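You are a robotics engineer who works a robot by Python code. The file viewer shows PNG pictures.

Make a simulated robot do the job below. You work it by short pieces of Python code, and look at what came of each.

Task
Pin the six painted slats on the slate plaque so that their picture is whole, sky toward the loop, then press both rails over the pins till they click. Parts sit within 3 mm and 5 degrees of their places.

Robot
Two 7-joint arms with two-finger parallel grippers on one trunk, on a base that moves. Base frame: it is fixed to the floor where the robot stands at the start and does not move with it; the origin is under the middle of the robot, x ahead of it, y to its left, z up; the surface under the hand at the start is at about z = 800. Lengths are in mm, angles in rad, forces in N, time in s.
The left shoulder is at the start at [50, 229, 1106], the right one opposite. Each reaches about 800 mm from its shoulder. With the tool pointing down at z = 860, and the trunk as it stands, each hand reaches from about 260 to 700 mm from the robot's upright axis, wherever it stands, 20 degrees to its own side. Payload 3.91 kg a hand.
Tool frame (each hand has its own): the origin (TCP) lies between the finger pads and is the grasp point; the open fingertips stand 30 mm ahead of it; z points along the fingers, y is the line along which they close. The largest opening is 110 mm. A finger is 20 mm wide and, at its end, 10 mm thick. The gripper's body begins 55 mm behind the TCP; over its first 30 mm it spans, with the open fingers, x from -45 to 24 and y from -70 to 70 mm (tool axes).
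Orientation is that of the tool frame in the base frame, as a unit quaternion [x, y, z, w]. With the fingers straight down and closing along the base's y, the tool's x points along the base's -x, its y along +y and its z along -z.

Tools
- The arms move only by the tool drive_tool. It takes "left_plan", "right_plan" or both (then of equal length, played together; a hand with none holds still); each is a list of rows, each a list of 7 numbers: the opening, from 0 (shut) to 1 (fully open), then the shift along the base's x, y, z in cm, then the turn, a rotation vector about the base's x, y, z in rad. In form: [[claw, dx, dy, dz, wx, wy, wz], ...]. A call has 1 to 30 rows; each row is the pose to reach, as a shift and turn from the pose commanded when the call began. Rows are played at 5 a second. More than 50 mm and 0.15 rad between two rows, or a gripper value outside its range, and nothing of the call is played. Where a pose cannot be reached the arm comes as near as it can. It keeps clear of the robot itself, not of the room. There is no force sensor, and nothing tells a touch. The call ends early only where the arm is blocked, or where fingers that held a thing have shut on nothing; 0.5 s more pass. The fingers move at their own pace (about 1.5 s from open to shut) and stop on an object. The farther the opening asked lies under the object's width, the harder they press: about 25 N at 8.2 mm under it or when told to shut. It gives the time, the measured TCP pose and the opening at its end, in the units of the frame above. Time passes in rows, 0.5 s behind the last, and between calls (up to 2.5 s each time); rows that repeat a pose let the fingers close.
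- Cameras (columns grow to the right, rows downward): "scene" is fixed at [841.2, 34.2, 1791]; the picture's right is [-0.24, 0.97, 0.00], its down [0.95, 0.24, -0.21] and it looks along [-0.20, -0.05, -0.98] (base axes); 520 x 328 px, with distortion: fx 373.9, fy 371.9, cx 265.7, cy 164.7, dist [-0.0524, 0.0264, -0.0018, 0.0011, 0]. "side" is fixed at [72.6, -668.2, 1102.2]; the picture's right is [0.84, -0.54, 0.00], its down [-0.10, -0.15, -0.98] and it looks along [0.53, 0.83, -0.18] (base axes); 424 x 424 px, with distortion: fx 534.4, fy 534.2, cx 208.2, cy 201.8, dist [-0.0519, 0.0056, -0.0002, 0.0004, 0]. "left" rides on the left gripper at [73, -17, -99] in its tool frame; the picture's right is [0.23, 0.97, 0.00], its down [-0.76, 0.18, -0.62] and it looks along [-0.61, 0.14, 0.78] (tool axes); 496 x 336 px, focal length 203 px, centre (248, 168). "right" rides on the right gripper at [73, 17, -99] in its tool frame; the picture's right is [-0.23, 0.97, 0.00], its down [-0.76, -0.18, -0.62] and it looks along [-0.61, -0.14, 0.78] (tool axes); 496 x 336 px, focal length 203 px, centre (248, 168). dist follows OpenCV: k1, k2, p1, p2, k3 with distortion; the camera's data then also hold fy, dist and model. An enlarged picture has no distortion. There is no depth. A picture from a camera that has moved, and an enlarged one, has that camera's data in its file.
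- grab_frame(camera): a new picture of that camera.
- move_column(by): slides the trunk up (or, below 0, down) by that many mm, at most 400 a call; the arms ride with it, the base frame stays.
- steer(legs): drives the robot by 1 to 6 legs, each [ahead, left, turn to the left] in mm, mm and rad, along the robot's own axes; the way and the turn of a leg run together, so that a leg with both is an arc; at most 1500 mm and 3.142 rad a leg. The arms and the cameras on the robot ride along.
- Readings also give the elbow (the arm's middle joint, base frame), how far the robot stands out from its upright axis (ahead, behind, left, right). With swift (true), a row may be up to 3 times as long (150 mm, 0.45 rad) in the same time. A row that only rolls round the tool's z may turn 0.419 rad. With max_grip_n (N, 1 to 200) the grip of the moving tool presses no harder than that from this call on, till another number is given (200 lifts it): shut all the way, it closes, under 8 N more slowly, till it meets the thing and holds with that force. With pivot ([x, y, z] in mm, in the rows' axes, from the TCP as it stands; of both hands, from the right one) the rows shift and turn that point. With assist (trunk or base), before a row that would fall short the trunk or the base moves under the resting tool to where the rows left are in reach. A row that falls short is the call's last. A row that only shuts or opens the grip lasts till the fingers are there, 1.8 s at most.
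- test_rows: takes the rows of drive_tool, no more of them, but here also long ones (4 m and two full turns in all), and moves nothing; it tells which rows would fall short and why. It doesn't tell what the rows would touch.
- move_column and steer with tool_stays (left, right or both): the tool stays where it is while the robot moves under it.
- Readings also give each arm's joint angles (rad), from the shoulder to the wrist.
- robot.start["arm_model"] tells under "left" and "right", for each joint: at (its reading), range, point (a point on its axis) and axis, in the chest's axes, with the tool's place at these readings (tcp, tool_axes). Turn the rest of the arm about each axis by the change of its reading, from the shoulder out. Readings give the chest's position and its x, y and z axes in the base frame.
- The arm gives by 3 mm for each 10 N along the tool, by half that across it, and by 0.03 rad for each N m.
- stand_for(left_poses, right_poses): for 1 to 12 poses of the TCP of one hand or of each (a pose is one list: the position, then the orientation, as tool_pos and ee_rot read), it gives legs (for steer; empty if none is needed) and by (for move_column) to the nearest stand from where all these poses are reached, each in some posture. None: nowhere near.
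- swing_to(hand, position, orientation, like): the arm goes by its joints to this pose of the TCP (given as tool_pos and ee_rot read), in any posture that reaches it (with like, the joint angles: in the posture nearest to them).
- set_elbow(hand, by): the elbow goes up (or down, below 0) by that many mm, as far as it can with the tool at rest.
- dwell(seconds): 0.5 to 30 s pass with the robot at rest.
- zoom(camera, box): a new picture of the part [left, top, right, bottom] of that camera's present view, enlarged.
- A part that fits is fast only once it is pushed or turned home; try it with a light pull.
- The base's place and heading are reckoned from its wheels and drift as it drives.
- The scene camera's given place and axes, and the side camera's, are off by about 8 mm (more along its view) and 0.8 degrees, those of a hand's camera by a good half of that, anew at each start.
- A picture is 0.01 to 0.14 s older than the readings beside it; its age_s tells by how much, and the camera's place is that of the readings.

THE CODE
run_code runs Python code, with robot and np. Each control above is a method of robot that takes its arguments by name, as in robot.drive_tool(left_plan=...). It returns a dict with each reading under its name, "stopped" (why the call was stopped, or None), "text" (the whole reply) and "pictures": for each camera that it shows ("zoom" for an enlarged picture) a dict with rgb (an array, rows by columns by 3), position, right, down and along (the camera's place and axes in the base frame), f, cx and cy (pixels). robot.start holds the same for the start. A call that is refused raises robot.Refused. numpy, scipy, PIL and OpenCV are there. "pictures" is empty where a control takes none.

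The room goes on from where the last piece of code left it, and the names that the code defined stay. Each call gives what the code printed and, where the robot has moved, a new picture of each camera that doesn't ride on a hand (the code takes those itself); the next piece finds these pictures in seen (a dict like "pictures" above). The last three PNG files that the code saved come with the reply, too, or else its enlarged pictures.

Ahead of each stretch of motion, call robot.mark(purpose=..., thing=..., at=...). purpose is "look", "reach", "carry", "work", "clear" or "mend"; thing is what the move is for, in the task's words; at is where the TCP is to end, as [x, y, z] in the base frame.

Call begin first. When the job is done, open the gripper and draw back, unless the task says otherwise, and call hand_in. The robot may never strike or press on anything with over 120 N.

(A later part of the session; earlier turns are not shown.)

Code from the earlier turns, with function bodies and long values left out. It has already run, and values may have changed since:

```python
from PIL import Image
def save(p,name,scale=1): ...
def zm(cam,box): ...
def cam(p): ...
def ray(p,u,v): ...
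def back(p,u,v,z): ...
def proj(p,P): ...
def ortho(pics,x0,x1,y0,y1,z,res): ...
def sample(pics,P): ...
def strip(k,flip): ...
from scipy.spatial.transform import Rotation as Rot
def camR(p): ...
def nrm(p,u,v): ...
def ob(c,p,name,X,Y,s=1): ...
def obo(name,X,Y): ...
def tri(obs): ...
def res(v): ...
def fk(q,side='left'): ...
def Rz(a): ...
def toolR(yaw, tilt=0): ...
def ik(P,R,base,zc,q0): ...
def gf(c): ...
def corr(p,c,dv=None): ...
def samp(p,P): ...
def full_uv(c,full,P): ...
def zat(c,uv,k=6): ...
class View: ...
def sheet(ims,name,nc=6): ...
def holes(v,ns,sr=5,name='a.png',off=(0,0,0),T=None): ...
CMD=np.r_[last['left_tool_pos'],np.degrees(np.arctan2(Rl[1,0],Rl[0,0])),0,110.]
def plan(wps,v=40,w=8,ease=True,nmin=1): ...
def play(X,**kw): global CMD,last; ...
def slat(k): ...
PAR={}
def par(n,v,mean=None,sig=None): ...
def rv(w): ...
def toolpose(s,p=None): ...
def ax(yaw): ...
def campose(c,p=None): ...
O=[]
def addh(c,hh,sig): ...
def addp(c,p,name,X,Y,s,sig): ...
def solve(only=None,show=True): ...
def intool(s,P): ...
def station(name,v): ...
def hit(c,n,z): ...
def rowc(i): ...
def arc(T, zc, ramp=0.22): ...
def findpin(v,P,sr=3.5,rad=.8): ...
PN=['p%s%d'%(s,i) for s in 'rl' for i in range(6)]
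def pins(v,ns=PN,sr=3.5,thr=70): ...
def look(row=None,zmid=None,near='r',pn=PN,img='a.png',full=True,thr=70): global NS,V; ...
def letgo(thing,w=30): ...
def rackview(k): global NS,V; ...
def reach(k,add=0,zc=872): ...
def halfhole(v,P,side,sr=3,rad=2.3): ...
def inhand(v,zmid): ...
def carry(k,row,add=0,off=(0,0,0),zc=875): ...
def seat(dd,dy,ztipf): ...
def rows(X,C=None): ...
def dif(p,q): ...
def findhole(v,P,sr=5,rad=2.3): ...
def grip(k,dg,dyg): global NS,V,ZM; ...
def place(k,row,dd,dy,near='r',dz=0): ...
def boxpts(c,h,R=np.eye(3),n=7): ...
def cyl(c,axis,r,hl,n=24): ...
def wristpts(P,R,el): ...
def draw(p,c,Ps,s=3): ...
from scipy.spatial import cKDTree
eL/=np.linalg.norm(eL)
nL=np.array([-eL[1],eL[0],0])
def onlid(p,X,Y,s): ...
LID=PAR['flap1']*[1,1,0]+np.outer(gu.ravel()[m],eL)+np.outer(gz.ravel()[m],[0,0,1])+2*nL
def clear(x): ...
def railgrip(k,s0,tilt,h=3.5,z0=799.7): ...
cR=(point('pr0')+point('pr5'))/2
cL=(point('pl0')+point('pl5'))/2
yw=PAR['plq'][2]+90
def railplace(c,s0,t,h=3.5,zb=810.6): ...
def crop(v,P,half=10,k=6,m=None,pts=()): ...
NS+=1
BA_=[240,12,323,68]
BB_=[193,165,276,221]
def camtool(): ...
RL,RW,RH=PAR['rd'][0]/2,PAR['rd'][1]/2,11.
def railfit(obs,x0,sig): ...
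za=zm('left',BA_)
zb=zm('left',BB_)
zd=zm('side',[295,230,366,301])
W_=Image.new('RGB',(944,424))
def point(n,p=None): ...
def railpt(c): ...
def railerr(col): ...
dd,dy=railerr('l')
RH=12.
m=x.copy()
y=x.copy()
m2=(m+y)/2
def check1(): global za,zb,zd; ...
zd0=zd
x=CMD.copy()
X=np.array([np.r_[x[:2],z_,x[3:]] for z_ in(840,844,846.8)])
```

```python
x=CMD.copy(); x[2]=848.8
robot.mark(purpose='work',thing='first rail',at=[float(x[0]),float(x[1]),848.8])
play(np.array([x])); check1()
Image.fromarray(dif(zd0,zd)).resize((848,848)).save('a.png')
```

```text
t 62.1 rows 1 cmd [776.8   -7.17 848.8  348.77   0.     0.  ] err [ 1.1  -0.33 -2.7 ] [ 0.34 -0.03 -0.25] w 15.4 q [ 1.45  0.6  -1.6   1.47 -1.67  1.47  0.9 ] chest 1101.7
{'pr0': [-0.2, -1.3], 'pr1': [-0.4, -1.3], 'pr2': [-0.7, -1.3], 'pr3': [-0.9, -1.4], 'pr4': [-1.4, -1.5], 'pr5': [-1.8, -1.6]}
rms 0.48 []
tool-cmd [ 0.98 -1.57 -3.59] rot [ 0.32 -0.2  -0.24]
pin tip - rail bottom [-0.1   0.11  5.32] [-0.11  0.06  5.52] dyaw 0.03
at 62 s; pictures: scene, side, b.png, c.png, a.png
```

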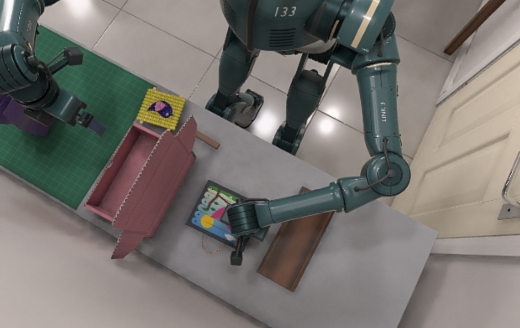

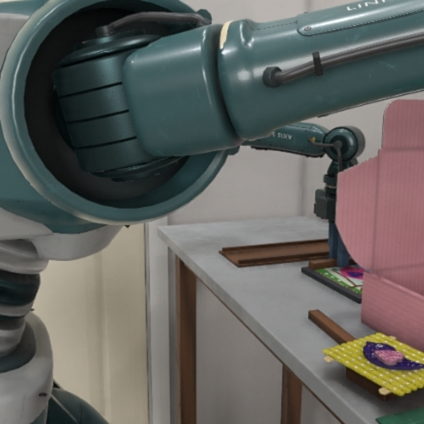

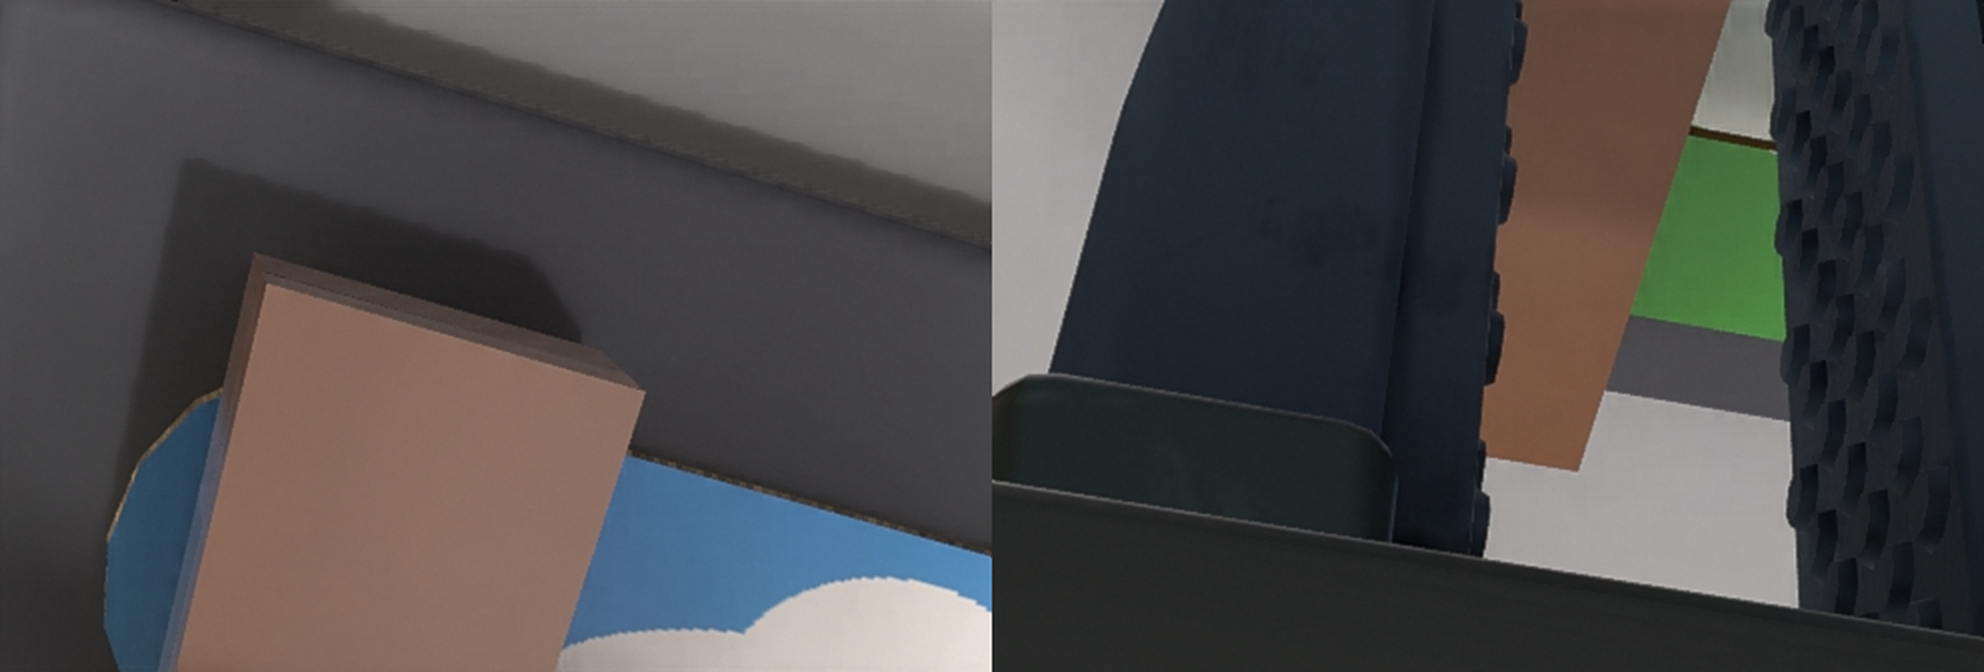

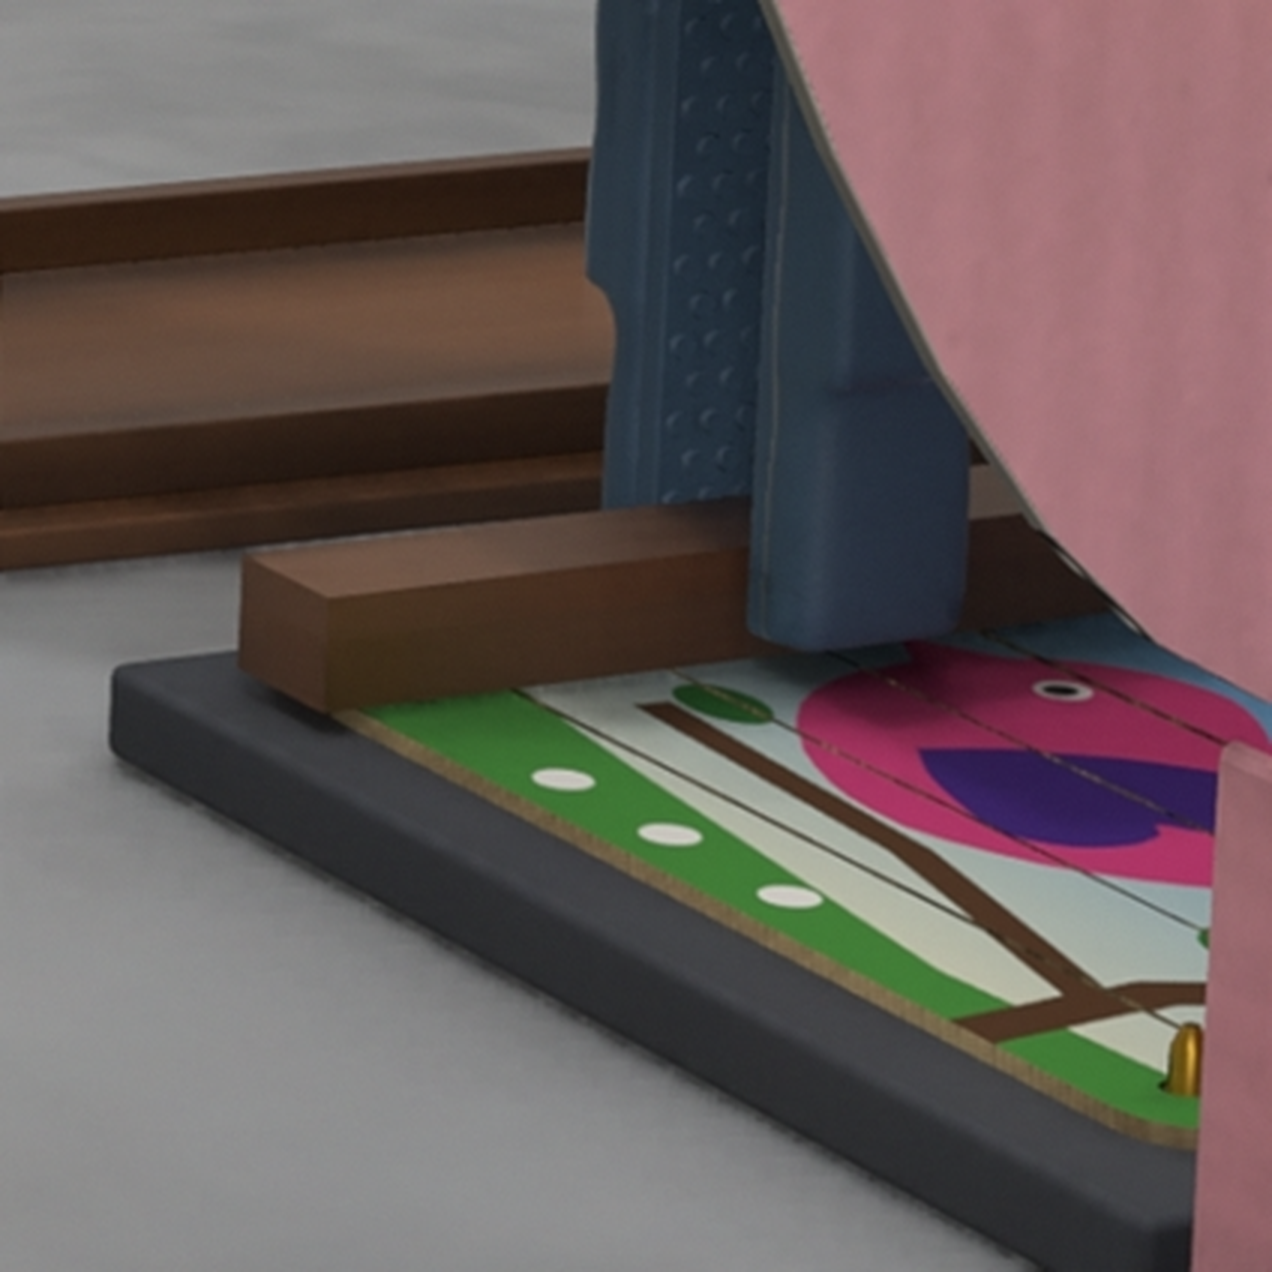

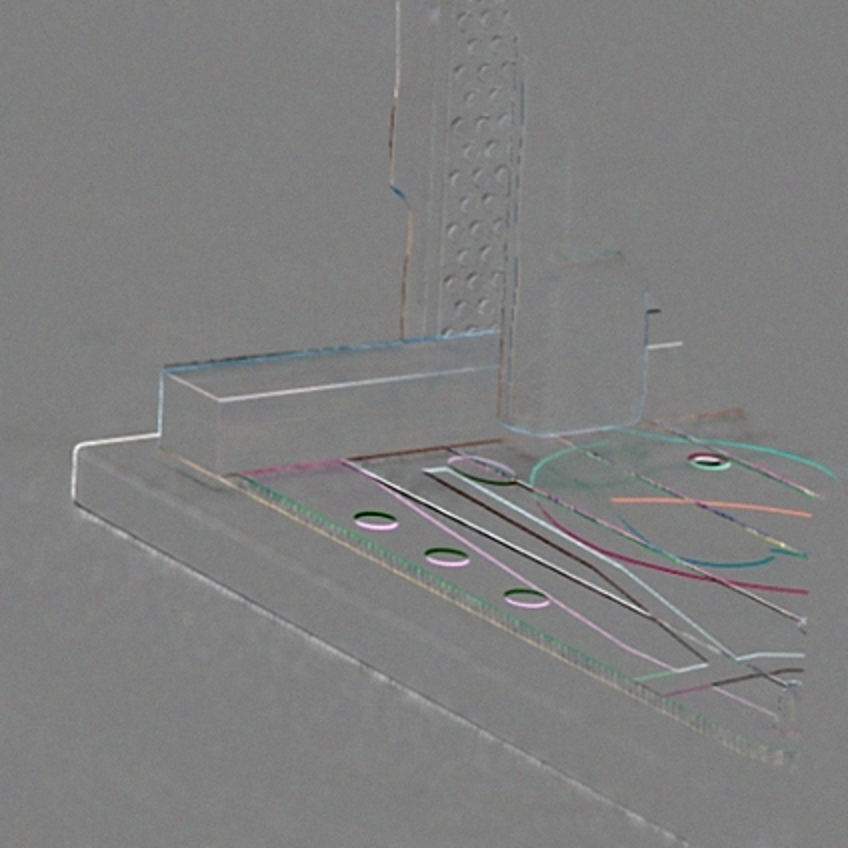

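```python
O[:]=[o_ for o_ in O if o_[0]!=str(NS)]
g_2=railgrip('r2',2,50,4.5,799.)
pre=g_2.copy(); pre[:3]+=-ax(g_2[3])[0]*25+[0,0,20]
x=CMD.copy(); x[2]=844.5; y=x.copy(); y[5]=30
keep=CMD.copy(); CMD=y
a=y.copy(); a[2]+=16; b=y+(pre-y)*.2; b[2]=875; c=y+(pre-y)*.7; c[2]=868
X=plan([a,b,c,pre,g_2]); CMD=keep
print(len(X),[min(clear(t).values()) for t in X]); tr=robot.test_rows(left_plan=rows(X))['text']; print(tr)
assert 'every row' in tr and min(min(clear(t).values()) for t in X)>=14
robot.mark(purpose='clear',thing='first rail',at=[float(t) for t in x[:3]])
play(np.array([x,y]))
robot.mark(purpose='reach',thing='second rail',at=[float(t) for t in g_2[:3]])
r=play(X); print(r['left_elbow'])
NS+=1; V=View('left'); station(str(NS),V); save(V.full,'a.png',3)
ze=zm('side',[290,275,375,360]); save(ze,'c.png',2)
```

```text
17 [150, 136, 122, 110, 100, 91, 84, 79, 66, 55, 49, 44, 35, 21, 23, 23, 17]
every row is in reach
t 63.0 rows 2 cmd [776.8   -7.17 844.5  348.77   0.    30.  ] err [-0.1  -1.23 -0.7 ] [ 0.34 -0.03 -0.25] w 30.3 q [ 1.45  0.6  -1.6   1.47 -1.67  1.47  0.9 ] chest 1101.8
t 66.7 rows 17 cmd [ 575.93 -174.14  830.44  252.7    50.     30.  ] err [ 1.07  0.34 -0.64] [-0.05  0.23  0.06] w 30.3 q [ 1.21  0.63 -1.65  1.96 -1.56  0.6  -0.52] chest 1100.1
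[606.6, 260.0, 1005.9]
at 67 s; pictures: scene, side, a.png, c.png
```

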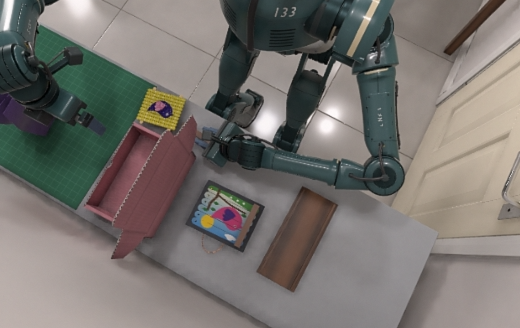

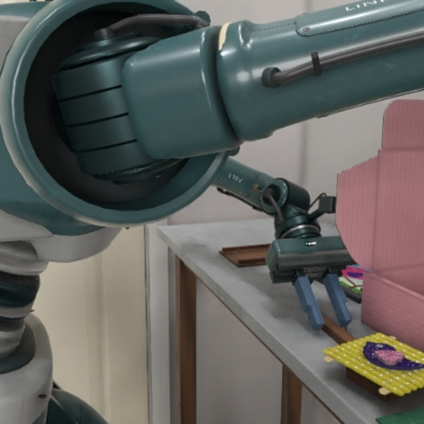

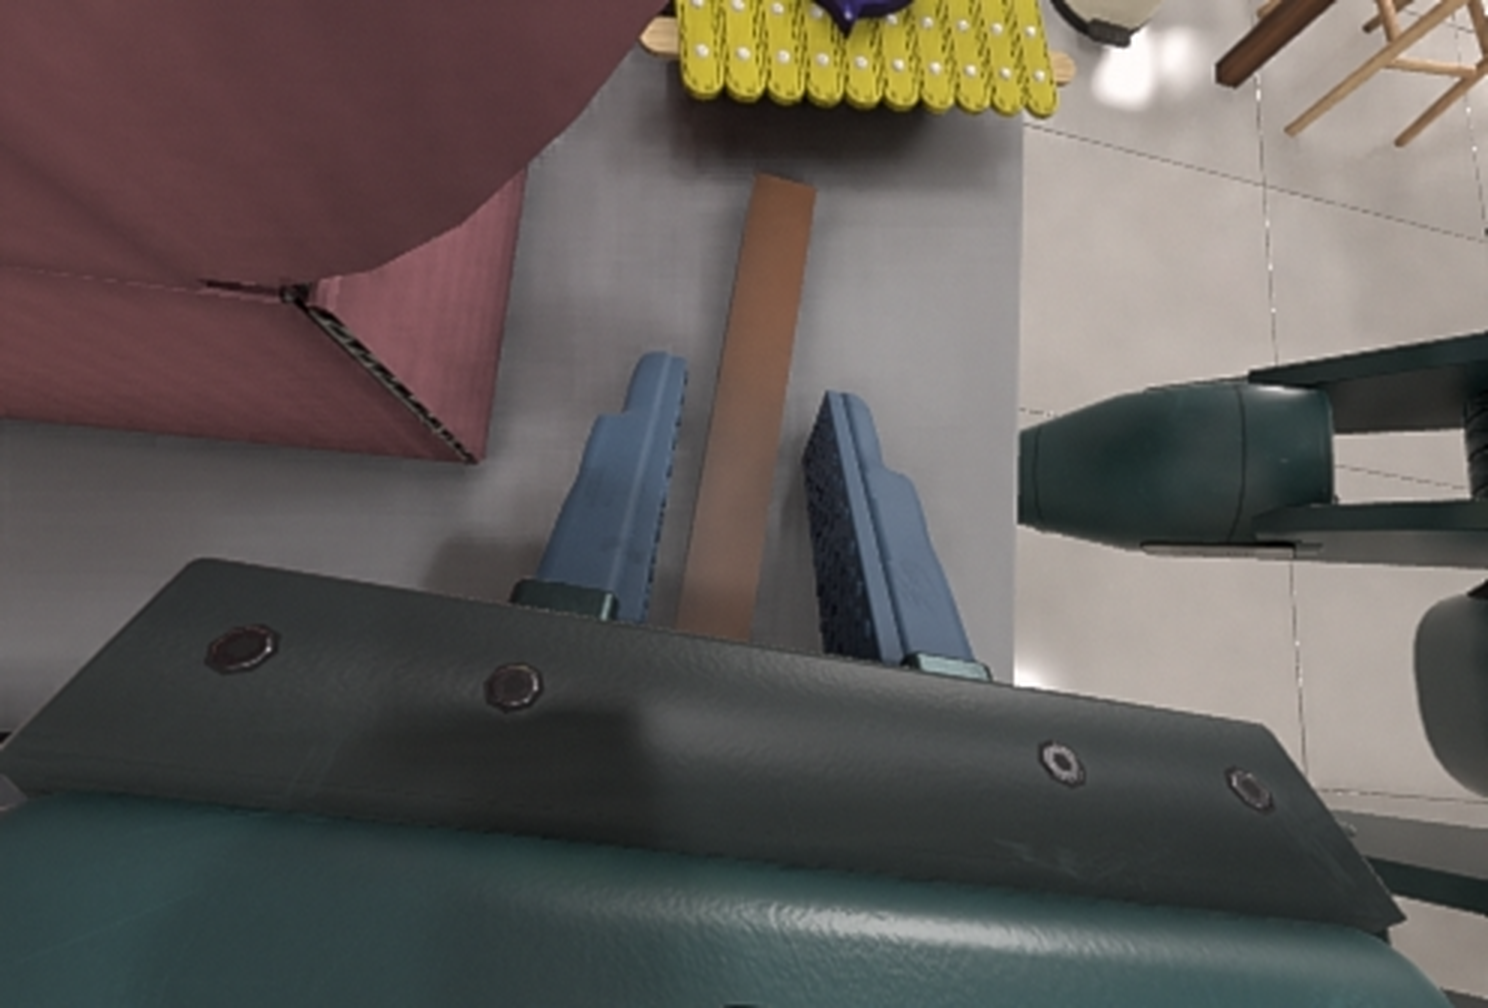

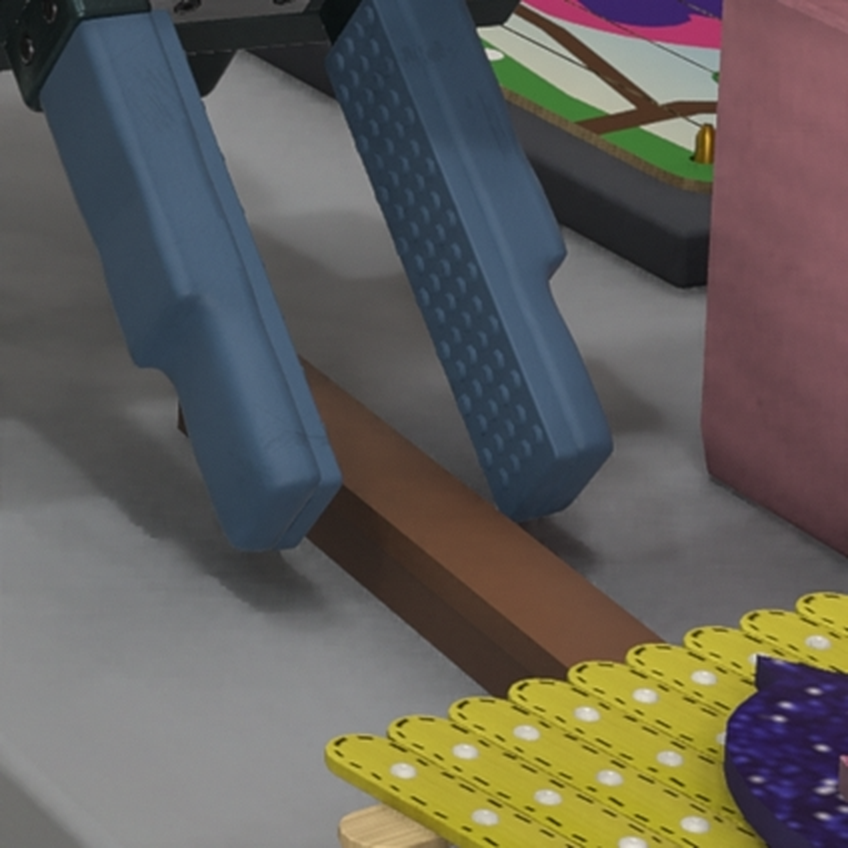

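```python
s=str(NS); BC_=[220,35,303,91]; BD_=[200,165,283,221]
za=zm('left',BC_); zb=zm('left',BD_)
Image.fromarray(np.hstack([za['rgb'],zb['rgb']])).resize((1984,672),Image.LANCZOS).save('b.png')
print([proj(corr(za,'left'),point(n))*2 for n in('r2rf','r2rn')])
print([proj(corr(ze,'side'),point(('tip',s,a,b)))*2 for a,b in((1,1),(-1,1),(1,-1),(-1,-1))])
zc=zm('scene',[180,175,275,260]); save(zc,'a.png',3)
```

```text
[array([385.75, 272.7 ]), array([629.18, 338.45])]
[array([347.41, 481.1 ]), array([298.27, 548.24]), array([559.52, 456.17]), array([506.71, 523.01])]
at 67 s; pictures: b.png, a.png
```

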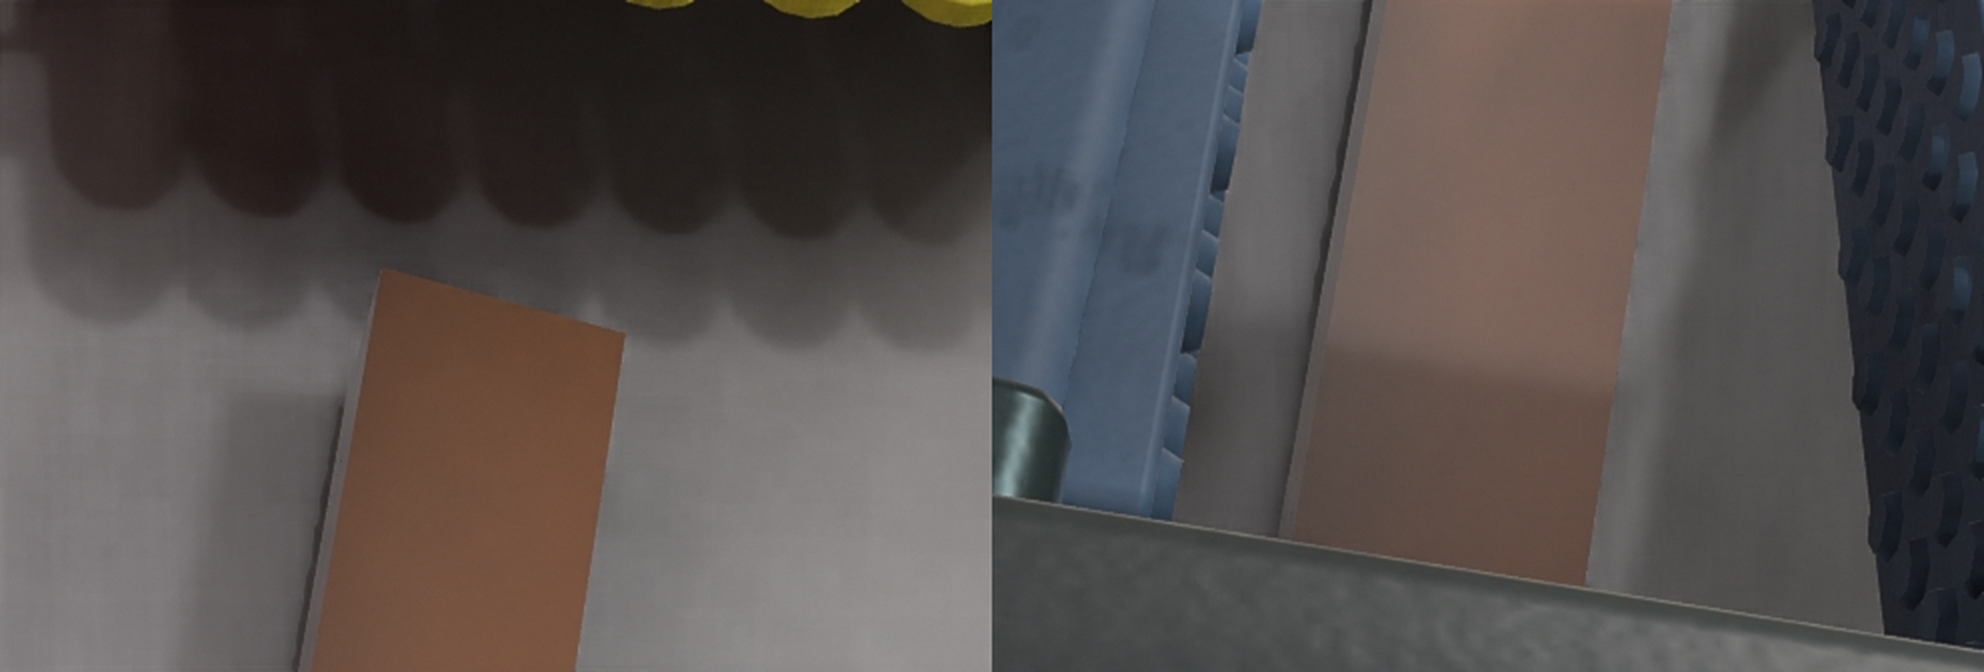

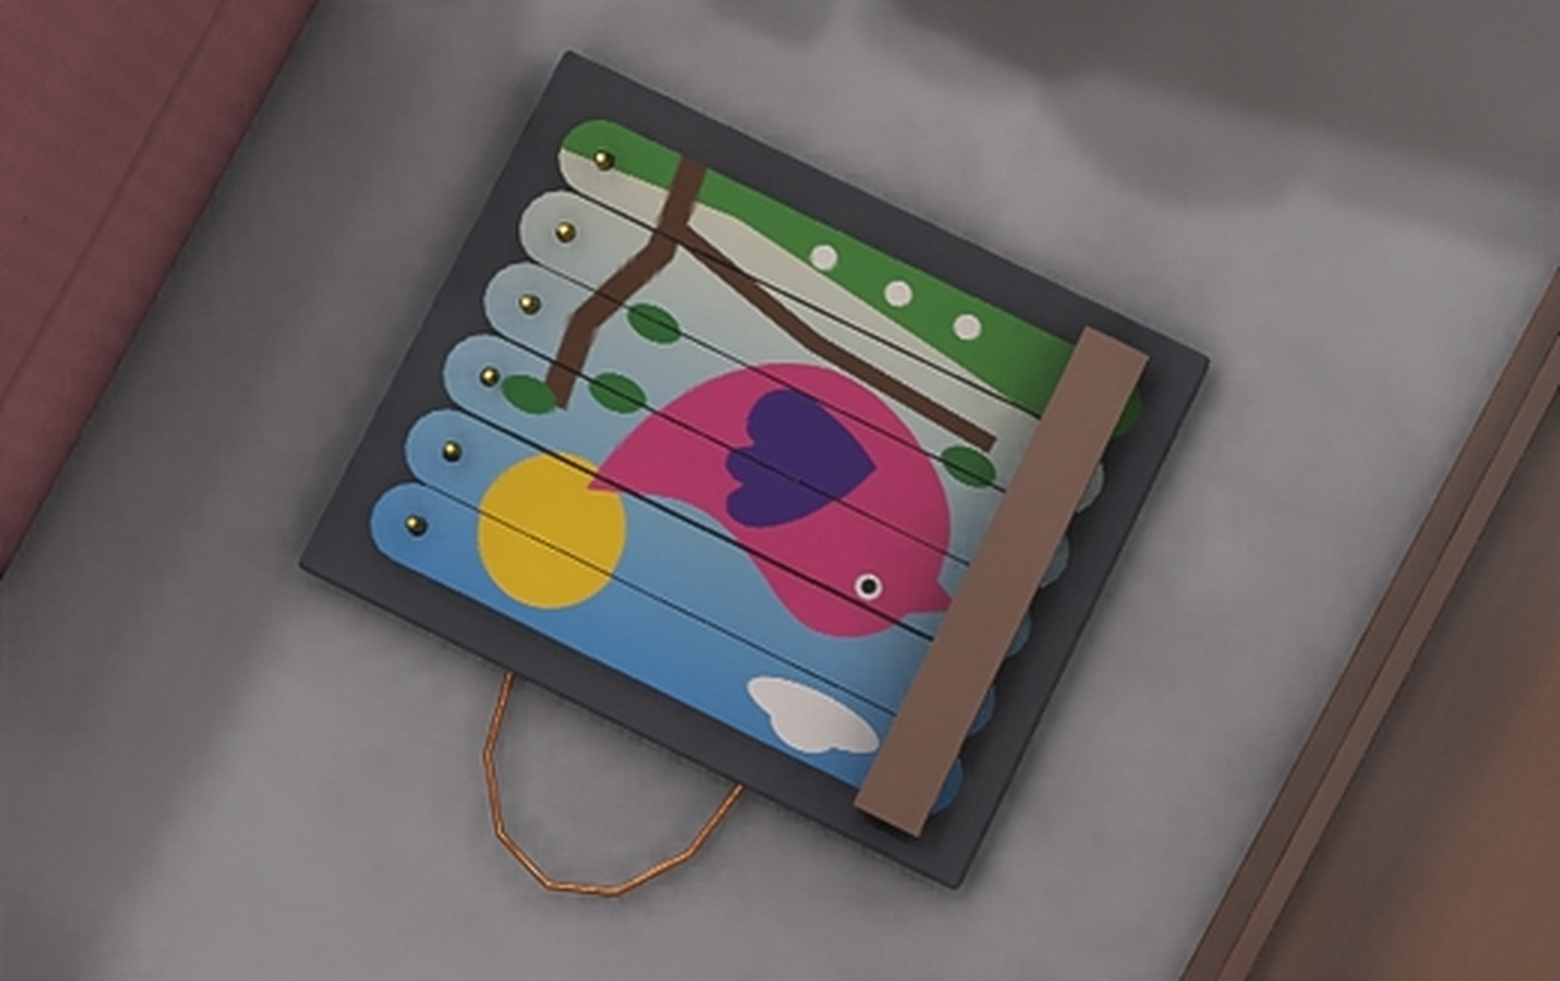

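```python
VS2=View('scene'); ps2,ims=pins(VS2,PN[:6],sr=2,thr=30); VS2.pic(cL+[40,-8,0],25); VS2.pic(cL+[-40,8,0],25); sheet(ims,'a.png')
addp(s,za,'r2rf',384,269,2,.0008); addp(s,za,'r2rn',626,334,2,.0006)
for a,b,X_,Y_ in((1,1,343,479),(-1,1,296,548),(1,-1,556,454),(-1,-1,504,520)): addp('side',ze,('tip',s,a,b),X_,Y_,2,.0004)
solve(show=['r2','rd']); P,R=toolpose(s); print('tool-cmd',P-CMD[:3],'low corner',point(('tip',s,-1,1)))
e_,u_=ax(PAR['r2'][2]); Q=hit(s,nrm(zb,(1586-992)/2,584/2),PAR['rd'][2]); print('edge pt',(Q-np.r_[PAR['r2'][:2],0])@np.array([e_,u_]).T)
G=railgrip('r2',1.5,50,1.8,799.); dg=G[:3]-P; dyg=(G[3]-np.degrees(np.arctan2(R[0,1],-R[1,1]))+90)%180-90; print(dg,dyg,clear(G))
assert abs(dg).max()<3.5 and abs(dyg)<1
x=CMD.copy(); x[:3]+=dg; x[3]+=dyg; x[5]=24; y=x.copy(); y[5]=0
r=play(np.array([x,y]),max_grip_n=60)
NS+=1; V=View('left'); station(str(NS),V)
za=zm('left',BC_); zb=zm('left',BD_)
Image.fromarray(np.hstack([za['rgb'],zb['rgb']])).resize((1984,672),Image.LANCZOS).save('b.png')
ze=zm('side',[290,275,375,360]); save(ze,'c.png',3)
```

```text
{'pr0': [-0.1, 0.1], 'pr1': [-0.1, 0.0], 'pr2': [-0.1, 0.1], 'pr3': [-0.0, 0.2], 'pr4': [-0.0, 0.1], 'pr5': [-0.1, 0.2]}
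rms 0.48 []
r2 [ 568.47 -198.06  252.7 ] +- [0.29 0.3  0.12]
rd [120.2   16.04 810.96] +- [0.24 0.07 0.26]
tool-cmd [ 0.22  0.38 -0.15] low corner [ 555.94 -185.02  803.6 ]
edge pt [-53.98  -8.29]
[-0.41 -0.93 -2.55] -0.1524835265533966 {'cube': 16, 'body': 23, 'dum': 68, 'neck': 63, 'fing': 22, 'wrist': 103}
t 67.3 rows 2 cmd [ 575.52 -175.07  827.9   252.55   50.      0.  ] err [ 0.98 -0.73  0.  ] [-0.05  0.23  0.21] w 15.2 q [ 1.2   0.63 -1.65  1.95 -1.56  0.6  -0.52] chest 1100.1
at 67 s; pictures: scene, side, a.png, b.png, c.png
```

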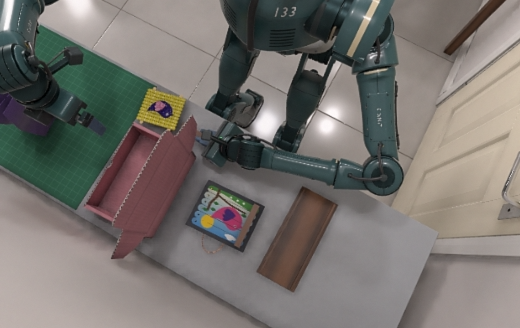

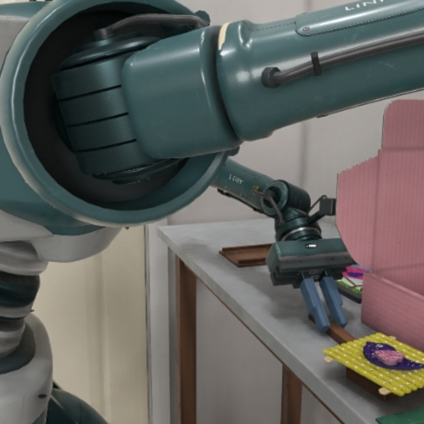

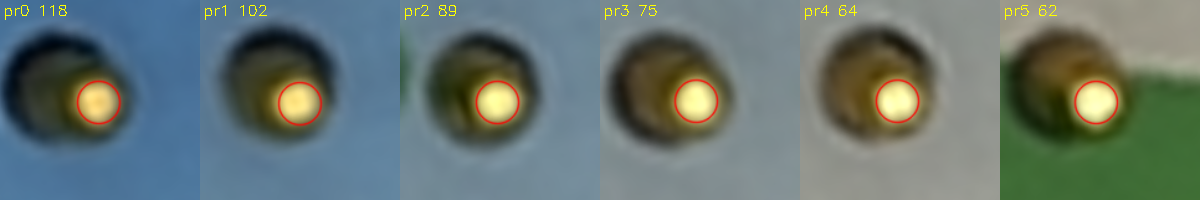

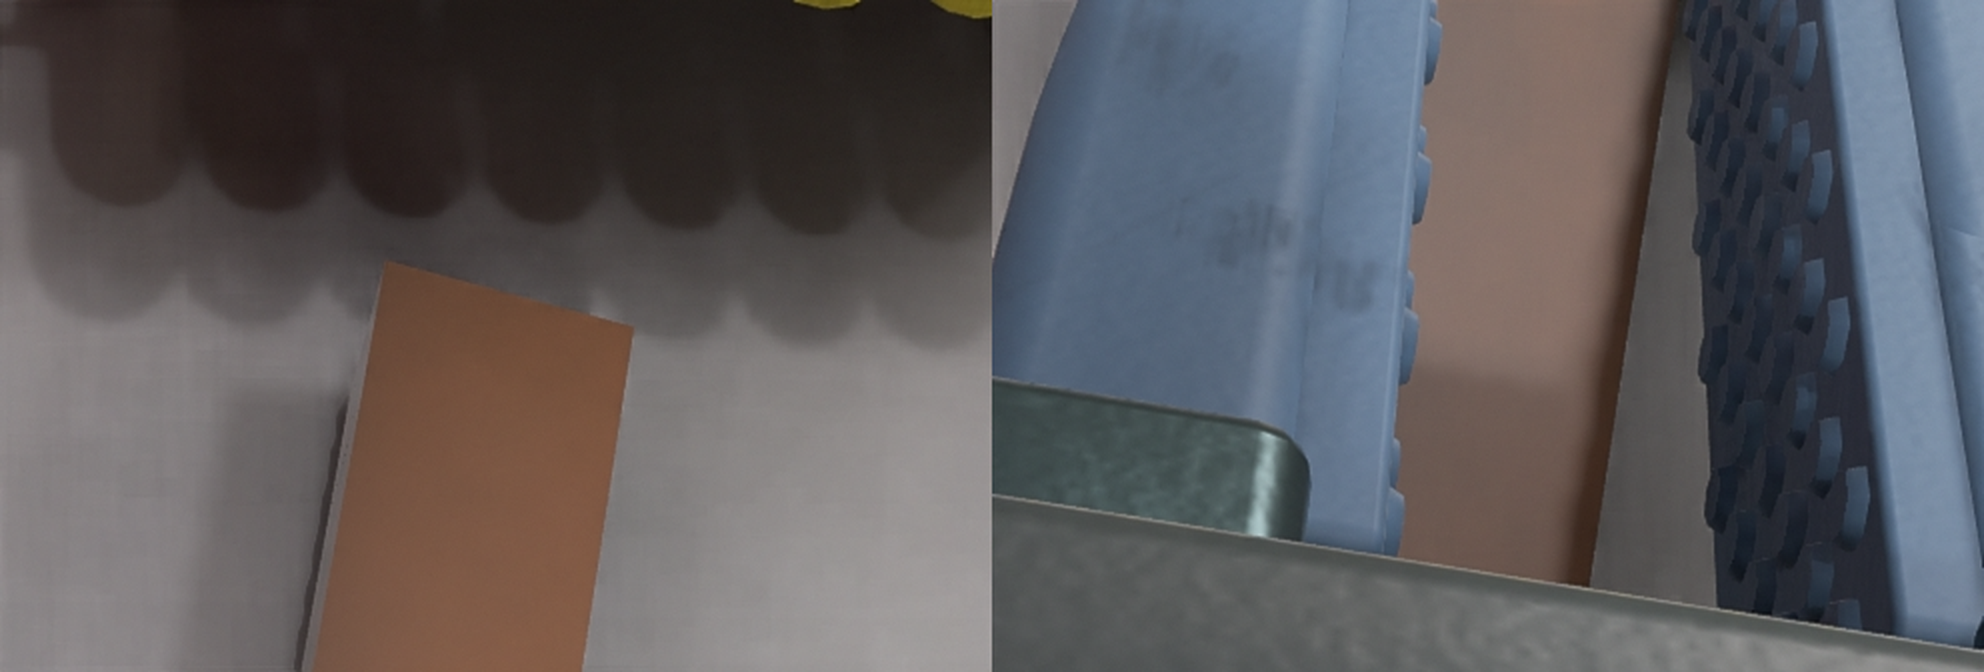

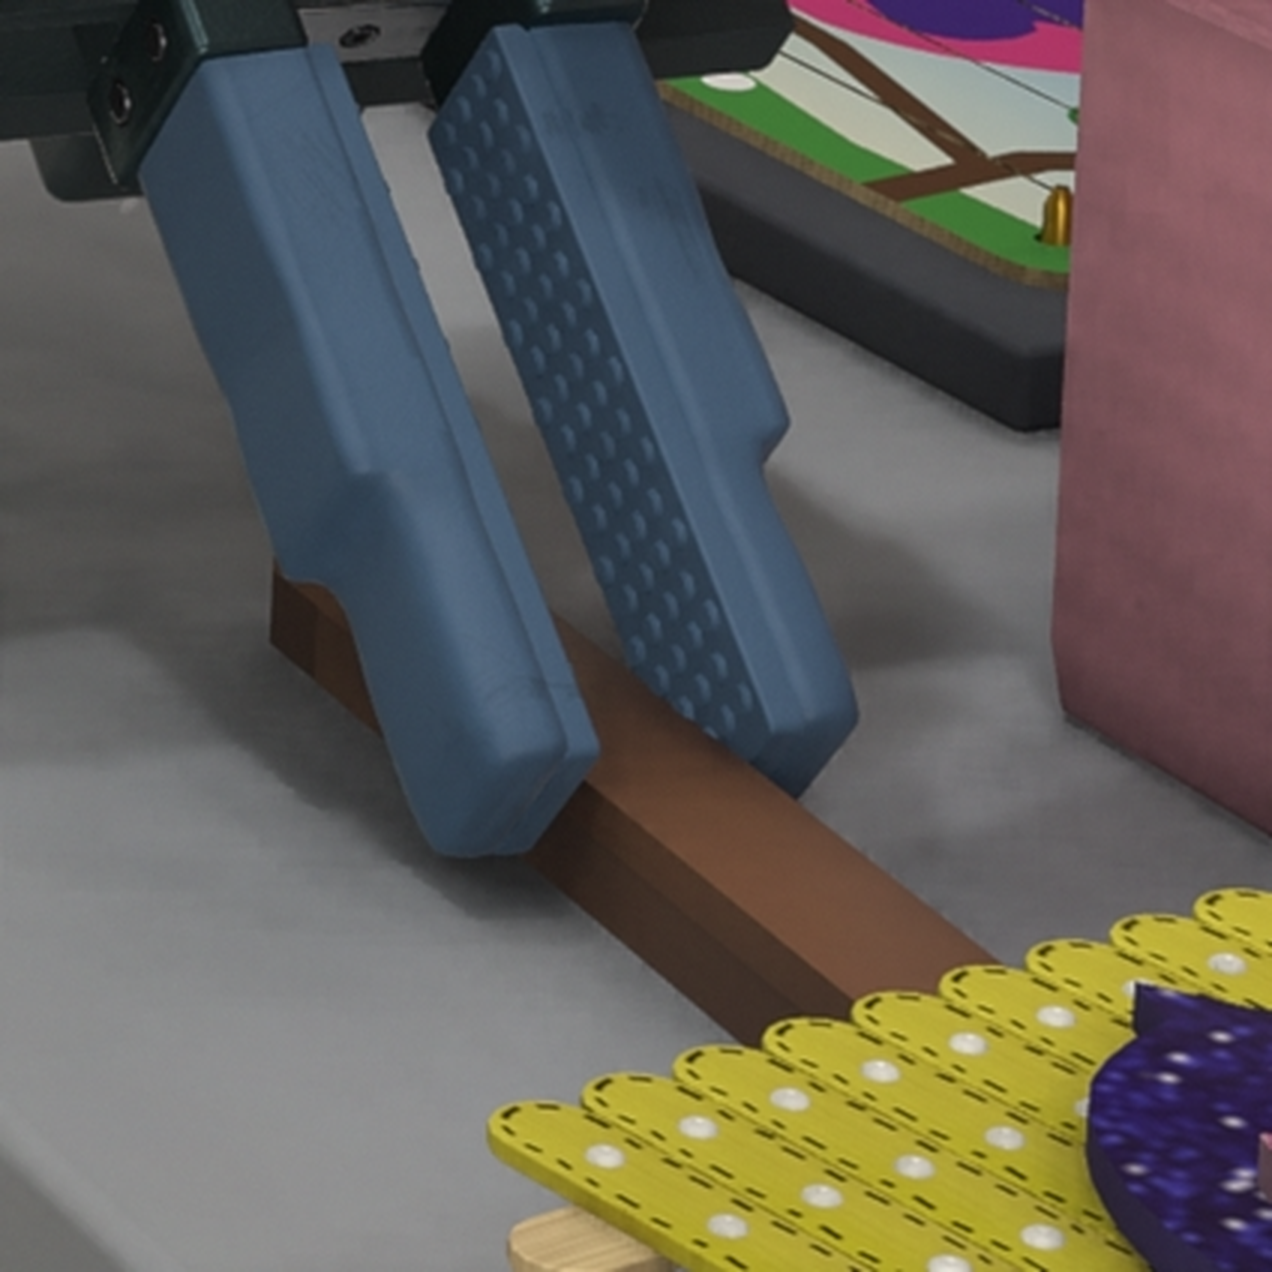

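```python
s=str(NS)
addp(s,za,'r2rf',388,262,2,.0015); addp(s,za,'r2rn',634,327,2,.0015)
for a,b,X_,Y_ in((1,1,603,752),(-1,1,529,855),(1,-1,778,733)): addp('side',ze,('tip',s,a,b),X_,Y_,3,.0003)
solve(only=['d'+s],show=[]); P,R=toolpose(s); print('tool-cmd',P-CMD[:3],'low corner',point(('tip',s,-1,1)))
x0=np.r_[R.T@(np.r_[PAR['r2'][:2],PAR['rd'][2]]-P),Rot.from_matrix(R.T@toolR(PAR['r2'][2])).as_rotvec()]; print(x0[:3],np.degrees(x0[3:]))
x0[[1,3,5]]=0
RT=railfit([((1,-1,0),za,388,262,.0008),((1,1,0),za,634,327,.0005)],x0,np.array([.3,.15,.3,.002,.003,.002]))
za0,zb0=za,zb
Rp=toolR(yw)@rv(RT[3:]).T; tl=np.degrees(np.arcsin(Rp[2,0])); print('tilt',tl)
T=np.r_[cR+[-.3,.7,4.5+RH]-toolR(yw,tl)@RT[:3],yw,tl,0]; print(T)
gu,gz=np.meshgrid(np.arange(0,180,2.),np.arange(800,877,2.)); WALL=PAR['flap1']*[1,1,0]+49*eL-np.outer(gu.ravel(),nL)+np.outer(gz.ravel(),[0,0,1]); KD=cKDTree(np.vstack([LID,WALL]))
RP=RT[:3]+boxpts([0,0,6],[RL,RW,6],n=9)@rv(RT[3:]).T
def clr2(x): Q=x[:3]+RP@toolR(x[3],x[4]).T; return min(clear(x).values()),int(KD.query(Q)[0].min()),int(Q[:,2].min())
e_=ax(CMD[3])[0]
a=CMD.copy(); a[:3]+=-e_*5+[0,0,8]
b=CMD.copy(); b[:3]+=-e_*55+[0,0,30]; b[3]+=12
c=np.r_[650,-100,868,305,tl,0]; d_=T+[-12,3,14,-7,0,0]; e2=T+[0,0,7,0,0,0]
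X=plan([a,b,c,d_,e2,T]); cl=[clr2(t) for t in X]; print(len(X),cl); tr=robot.test_rows(left_plan=rows(X))['text']; print(tr)
assert 'every row' in tr and min(min(t[:2]) for t in cl)>=15
robot.mark(purpose='carry',thing='second rail',at=[float(T[0]),float(T[1]),float(T[2]-10.5)])
r=play(X); print(r['text'])
NS+=1; V=View('left'); station(str(NS),V); save(V.full,'a.png',3)
za=zm('left',BC_); zb=zm('left',BD_)
Image.fromarray(np.hstack([za['rgb'],zb['rgb']])).resize((1984,672),Image.LANCZOS).save('b.png')
zd=zm('side',[305,240,376,311]); zc=zm('scene',[165,182,251,236])
W_=Image.new('RGB',(944,424)); W_.paste(Image.fromarray(zd['rgb']),(0,0)); W_.paste(Image.fromarray(zc['rgb']),(424,0)); W_.resize((1888,848),Image.LANCZOS).save('c.png')
```

```text
rms 0.49 []
tool-cmd [ 0.25 -0.79 -0.84] low corner [ 562.73 -189.34  800.36]
[ 2.67  0.34 28.26] [  0.15 -50.05   0.13]
rail in tool [ 2.71  0.1  28.3 ] [ -0.02 -50.05   0.04] res [-1.2 -0.5  0.4  0.3  0.1  0.6  0.1 -0.2  0.   0.4]
tilt 50.051287582110575
[ 729.38 -128.47  849.66  348.63   50.05    0.  ]
15 [(22, 47, 810), (22, 45, 822), (35, 30, 830), (46, 11, 833), (52, 0, 836), (52, 6, 838), (48, 16, 839), (47, 26, 839), (49, 35, 839), (48, 41, 839), (43, 47, 838), (33, 53, 837), (26, 61, 835), (22, 71, 830), (21, 71, 821)]
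every row is in reach
Traceback (most recent call last):
  File "code51", line 20, in <module>
    assert 'every row' in tr and min(min(t[:2]) for t in cl)>=15
           ^^^^^^^^^^^^^^^^^^^^^^^^^^^^^^^^^^^^^^^^^^^^^^^^^^^^^
AssertionError
at 67 s; pictures: scene, side
```

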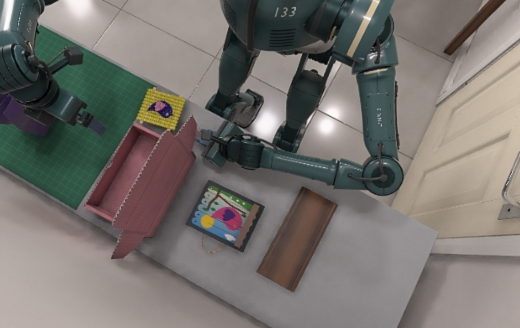

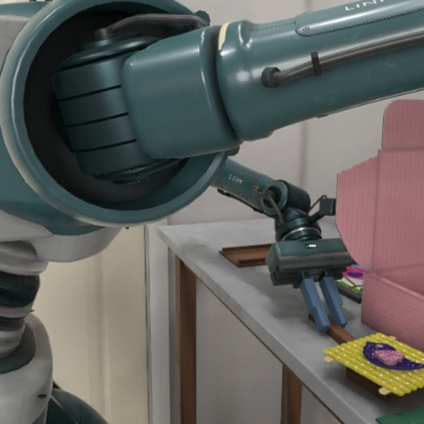

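```python
a=CMD.copy(); a[:3]+=-e_*5+[0,0,8]
b=np.r_[585,-102,858,266,tl,0]
c=np.r_[632,-88,868,305,tl,0]; d_=T+[-12,5,14,-7,0,0]; e2=T+[0,0,7,0,0,0]
X=plan([a,b,c,d_,e2,T]); cl=[clr2(t) for t in X]; print(len(X),cl); tr=robot.test_rows(left_plan=rows(X))['text']; print(tr)
assert 'every row' in tr and min(min(t[:2]) for t in cl)>=17
robot.mark(purpose='carry',thing='second rail',at=[float(T[0]),float(T[1]),float(T[2]-10.5)])
r=play(X); print(r['text'])
NS+=1; V=View('left'); station(str(NS),V); save(V.full,'a.png',3)
za=zm('left',BC_); zb=zm('left',BD_)
Image.fromarray(np.hstack([za['rgb'],zb['rgb']])).resize((1984,672),Image.LANCZOS).save('b.png')
zd=zm('side',[305,240,376,311]); zc=zm('scene',[165,182,251,236])
W_=Image.new('RGB',(944,424)); W_.paste(Image.fromarray(zd['rgb']),(0,0)); W_.paste(Image.fromarray(zc['rgb']),(424,0)); W_.resize((1888,848),Image.LANCZOS).save('c.png')
```

```text
15 [(23, 47, 810), (28, 50, 820), (52, 44, 828), (62, 29, 832), (69, 17, 835), (71, 17, 837), (66, 24, 839), (60, 33, 839), (57, 42, 839), (55, 48, 839), (49, 52, 838), (38, 57, 837), (28, 63, 835), (22, 71, 830), (21, 71, 821)]
every row is in reach
t 71.3 rows 15 cmd [ 729.38 -128.47  849.66  348.63   50.05    0.  ] err [-0.08 -0.43 -0.26] [-0.19  0.13 -0.13] w 15.1 q [ 1.14  0.42 -1.54  1.93 -2.86  1.52  1.54] chest 1100.6
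time_s: 71.3
left_tool_pos: [729.3, -128.9, 849.4]
left_ee_rot: [0.902, -0.09, 0.42, 0.044]
left_width: 15.1
left_joint angles: [1.141, 0.422, -1.539, 1.927, -2.861, 1.524, 1.539]
left_elbow: [610.8, 200.6, 980.0]
right_tool_pos: [666.7, -388.5, 1112.4]
right_ee_rot: [0.109, 0.994, 0.001, -0.001]
right_width: 110.0
right_joint angles: [1.831, 0.668, -1.312, 1.417, -1.417, 2.011, -2.332]
right_elbow: [430.2, -520.7, 1173.5]
left joints allow a turn about the tool's z of: [5.411, -1.396]
trunk travel left (down, up): [-321.0, 182.0]
robot x, y, heading: [231.8, -62.4, -0.214]
stands out: [544.0, 295.0, 392.0, 475.0]
chest position: [230.8, -62.6, 1100.6]
chest axes: [[0.9765, -0.2156, 0.0], [0.2156, 0.9765, 0.0], [0.0, 0.0, 1.0]]
at 71 s; pictures: scene, side, a.png, b.png, c.png
```

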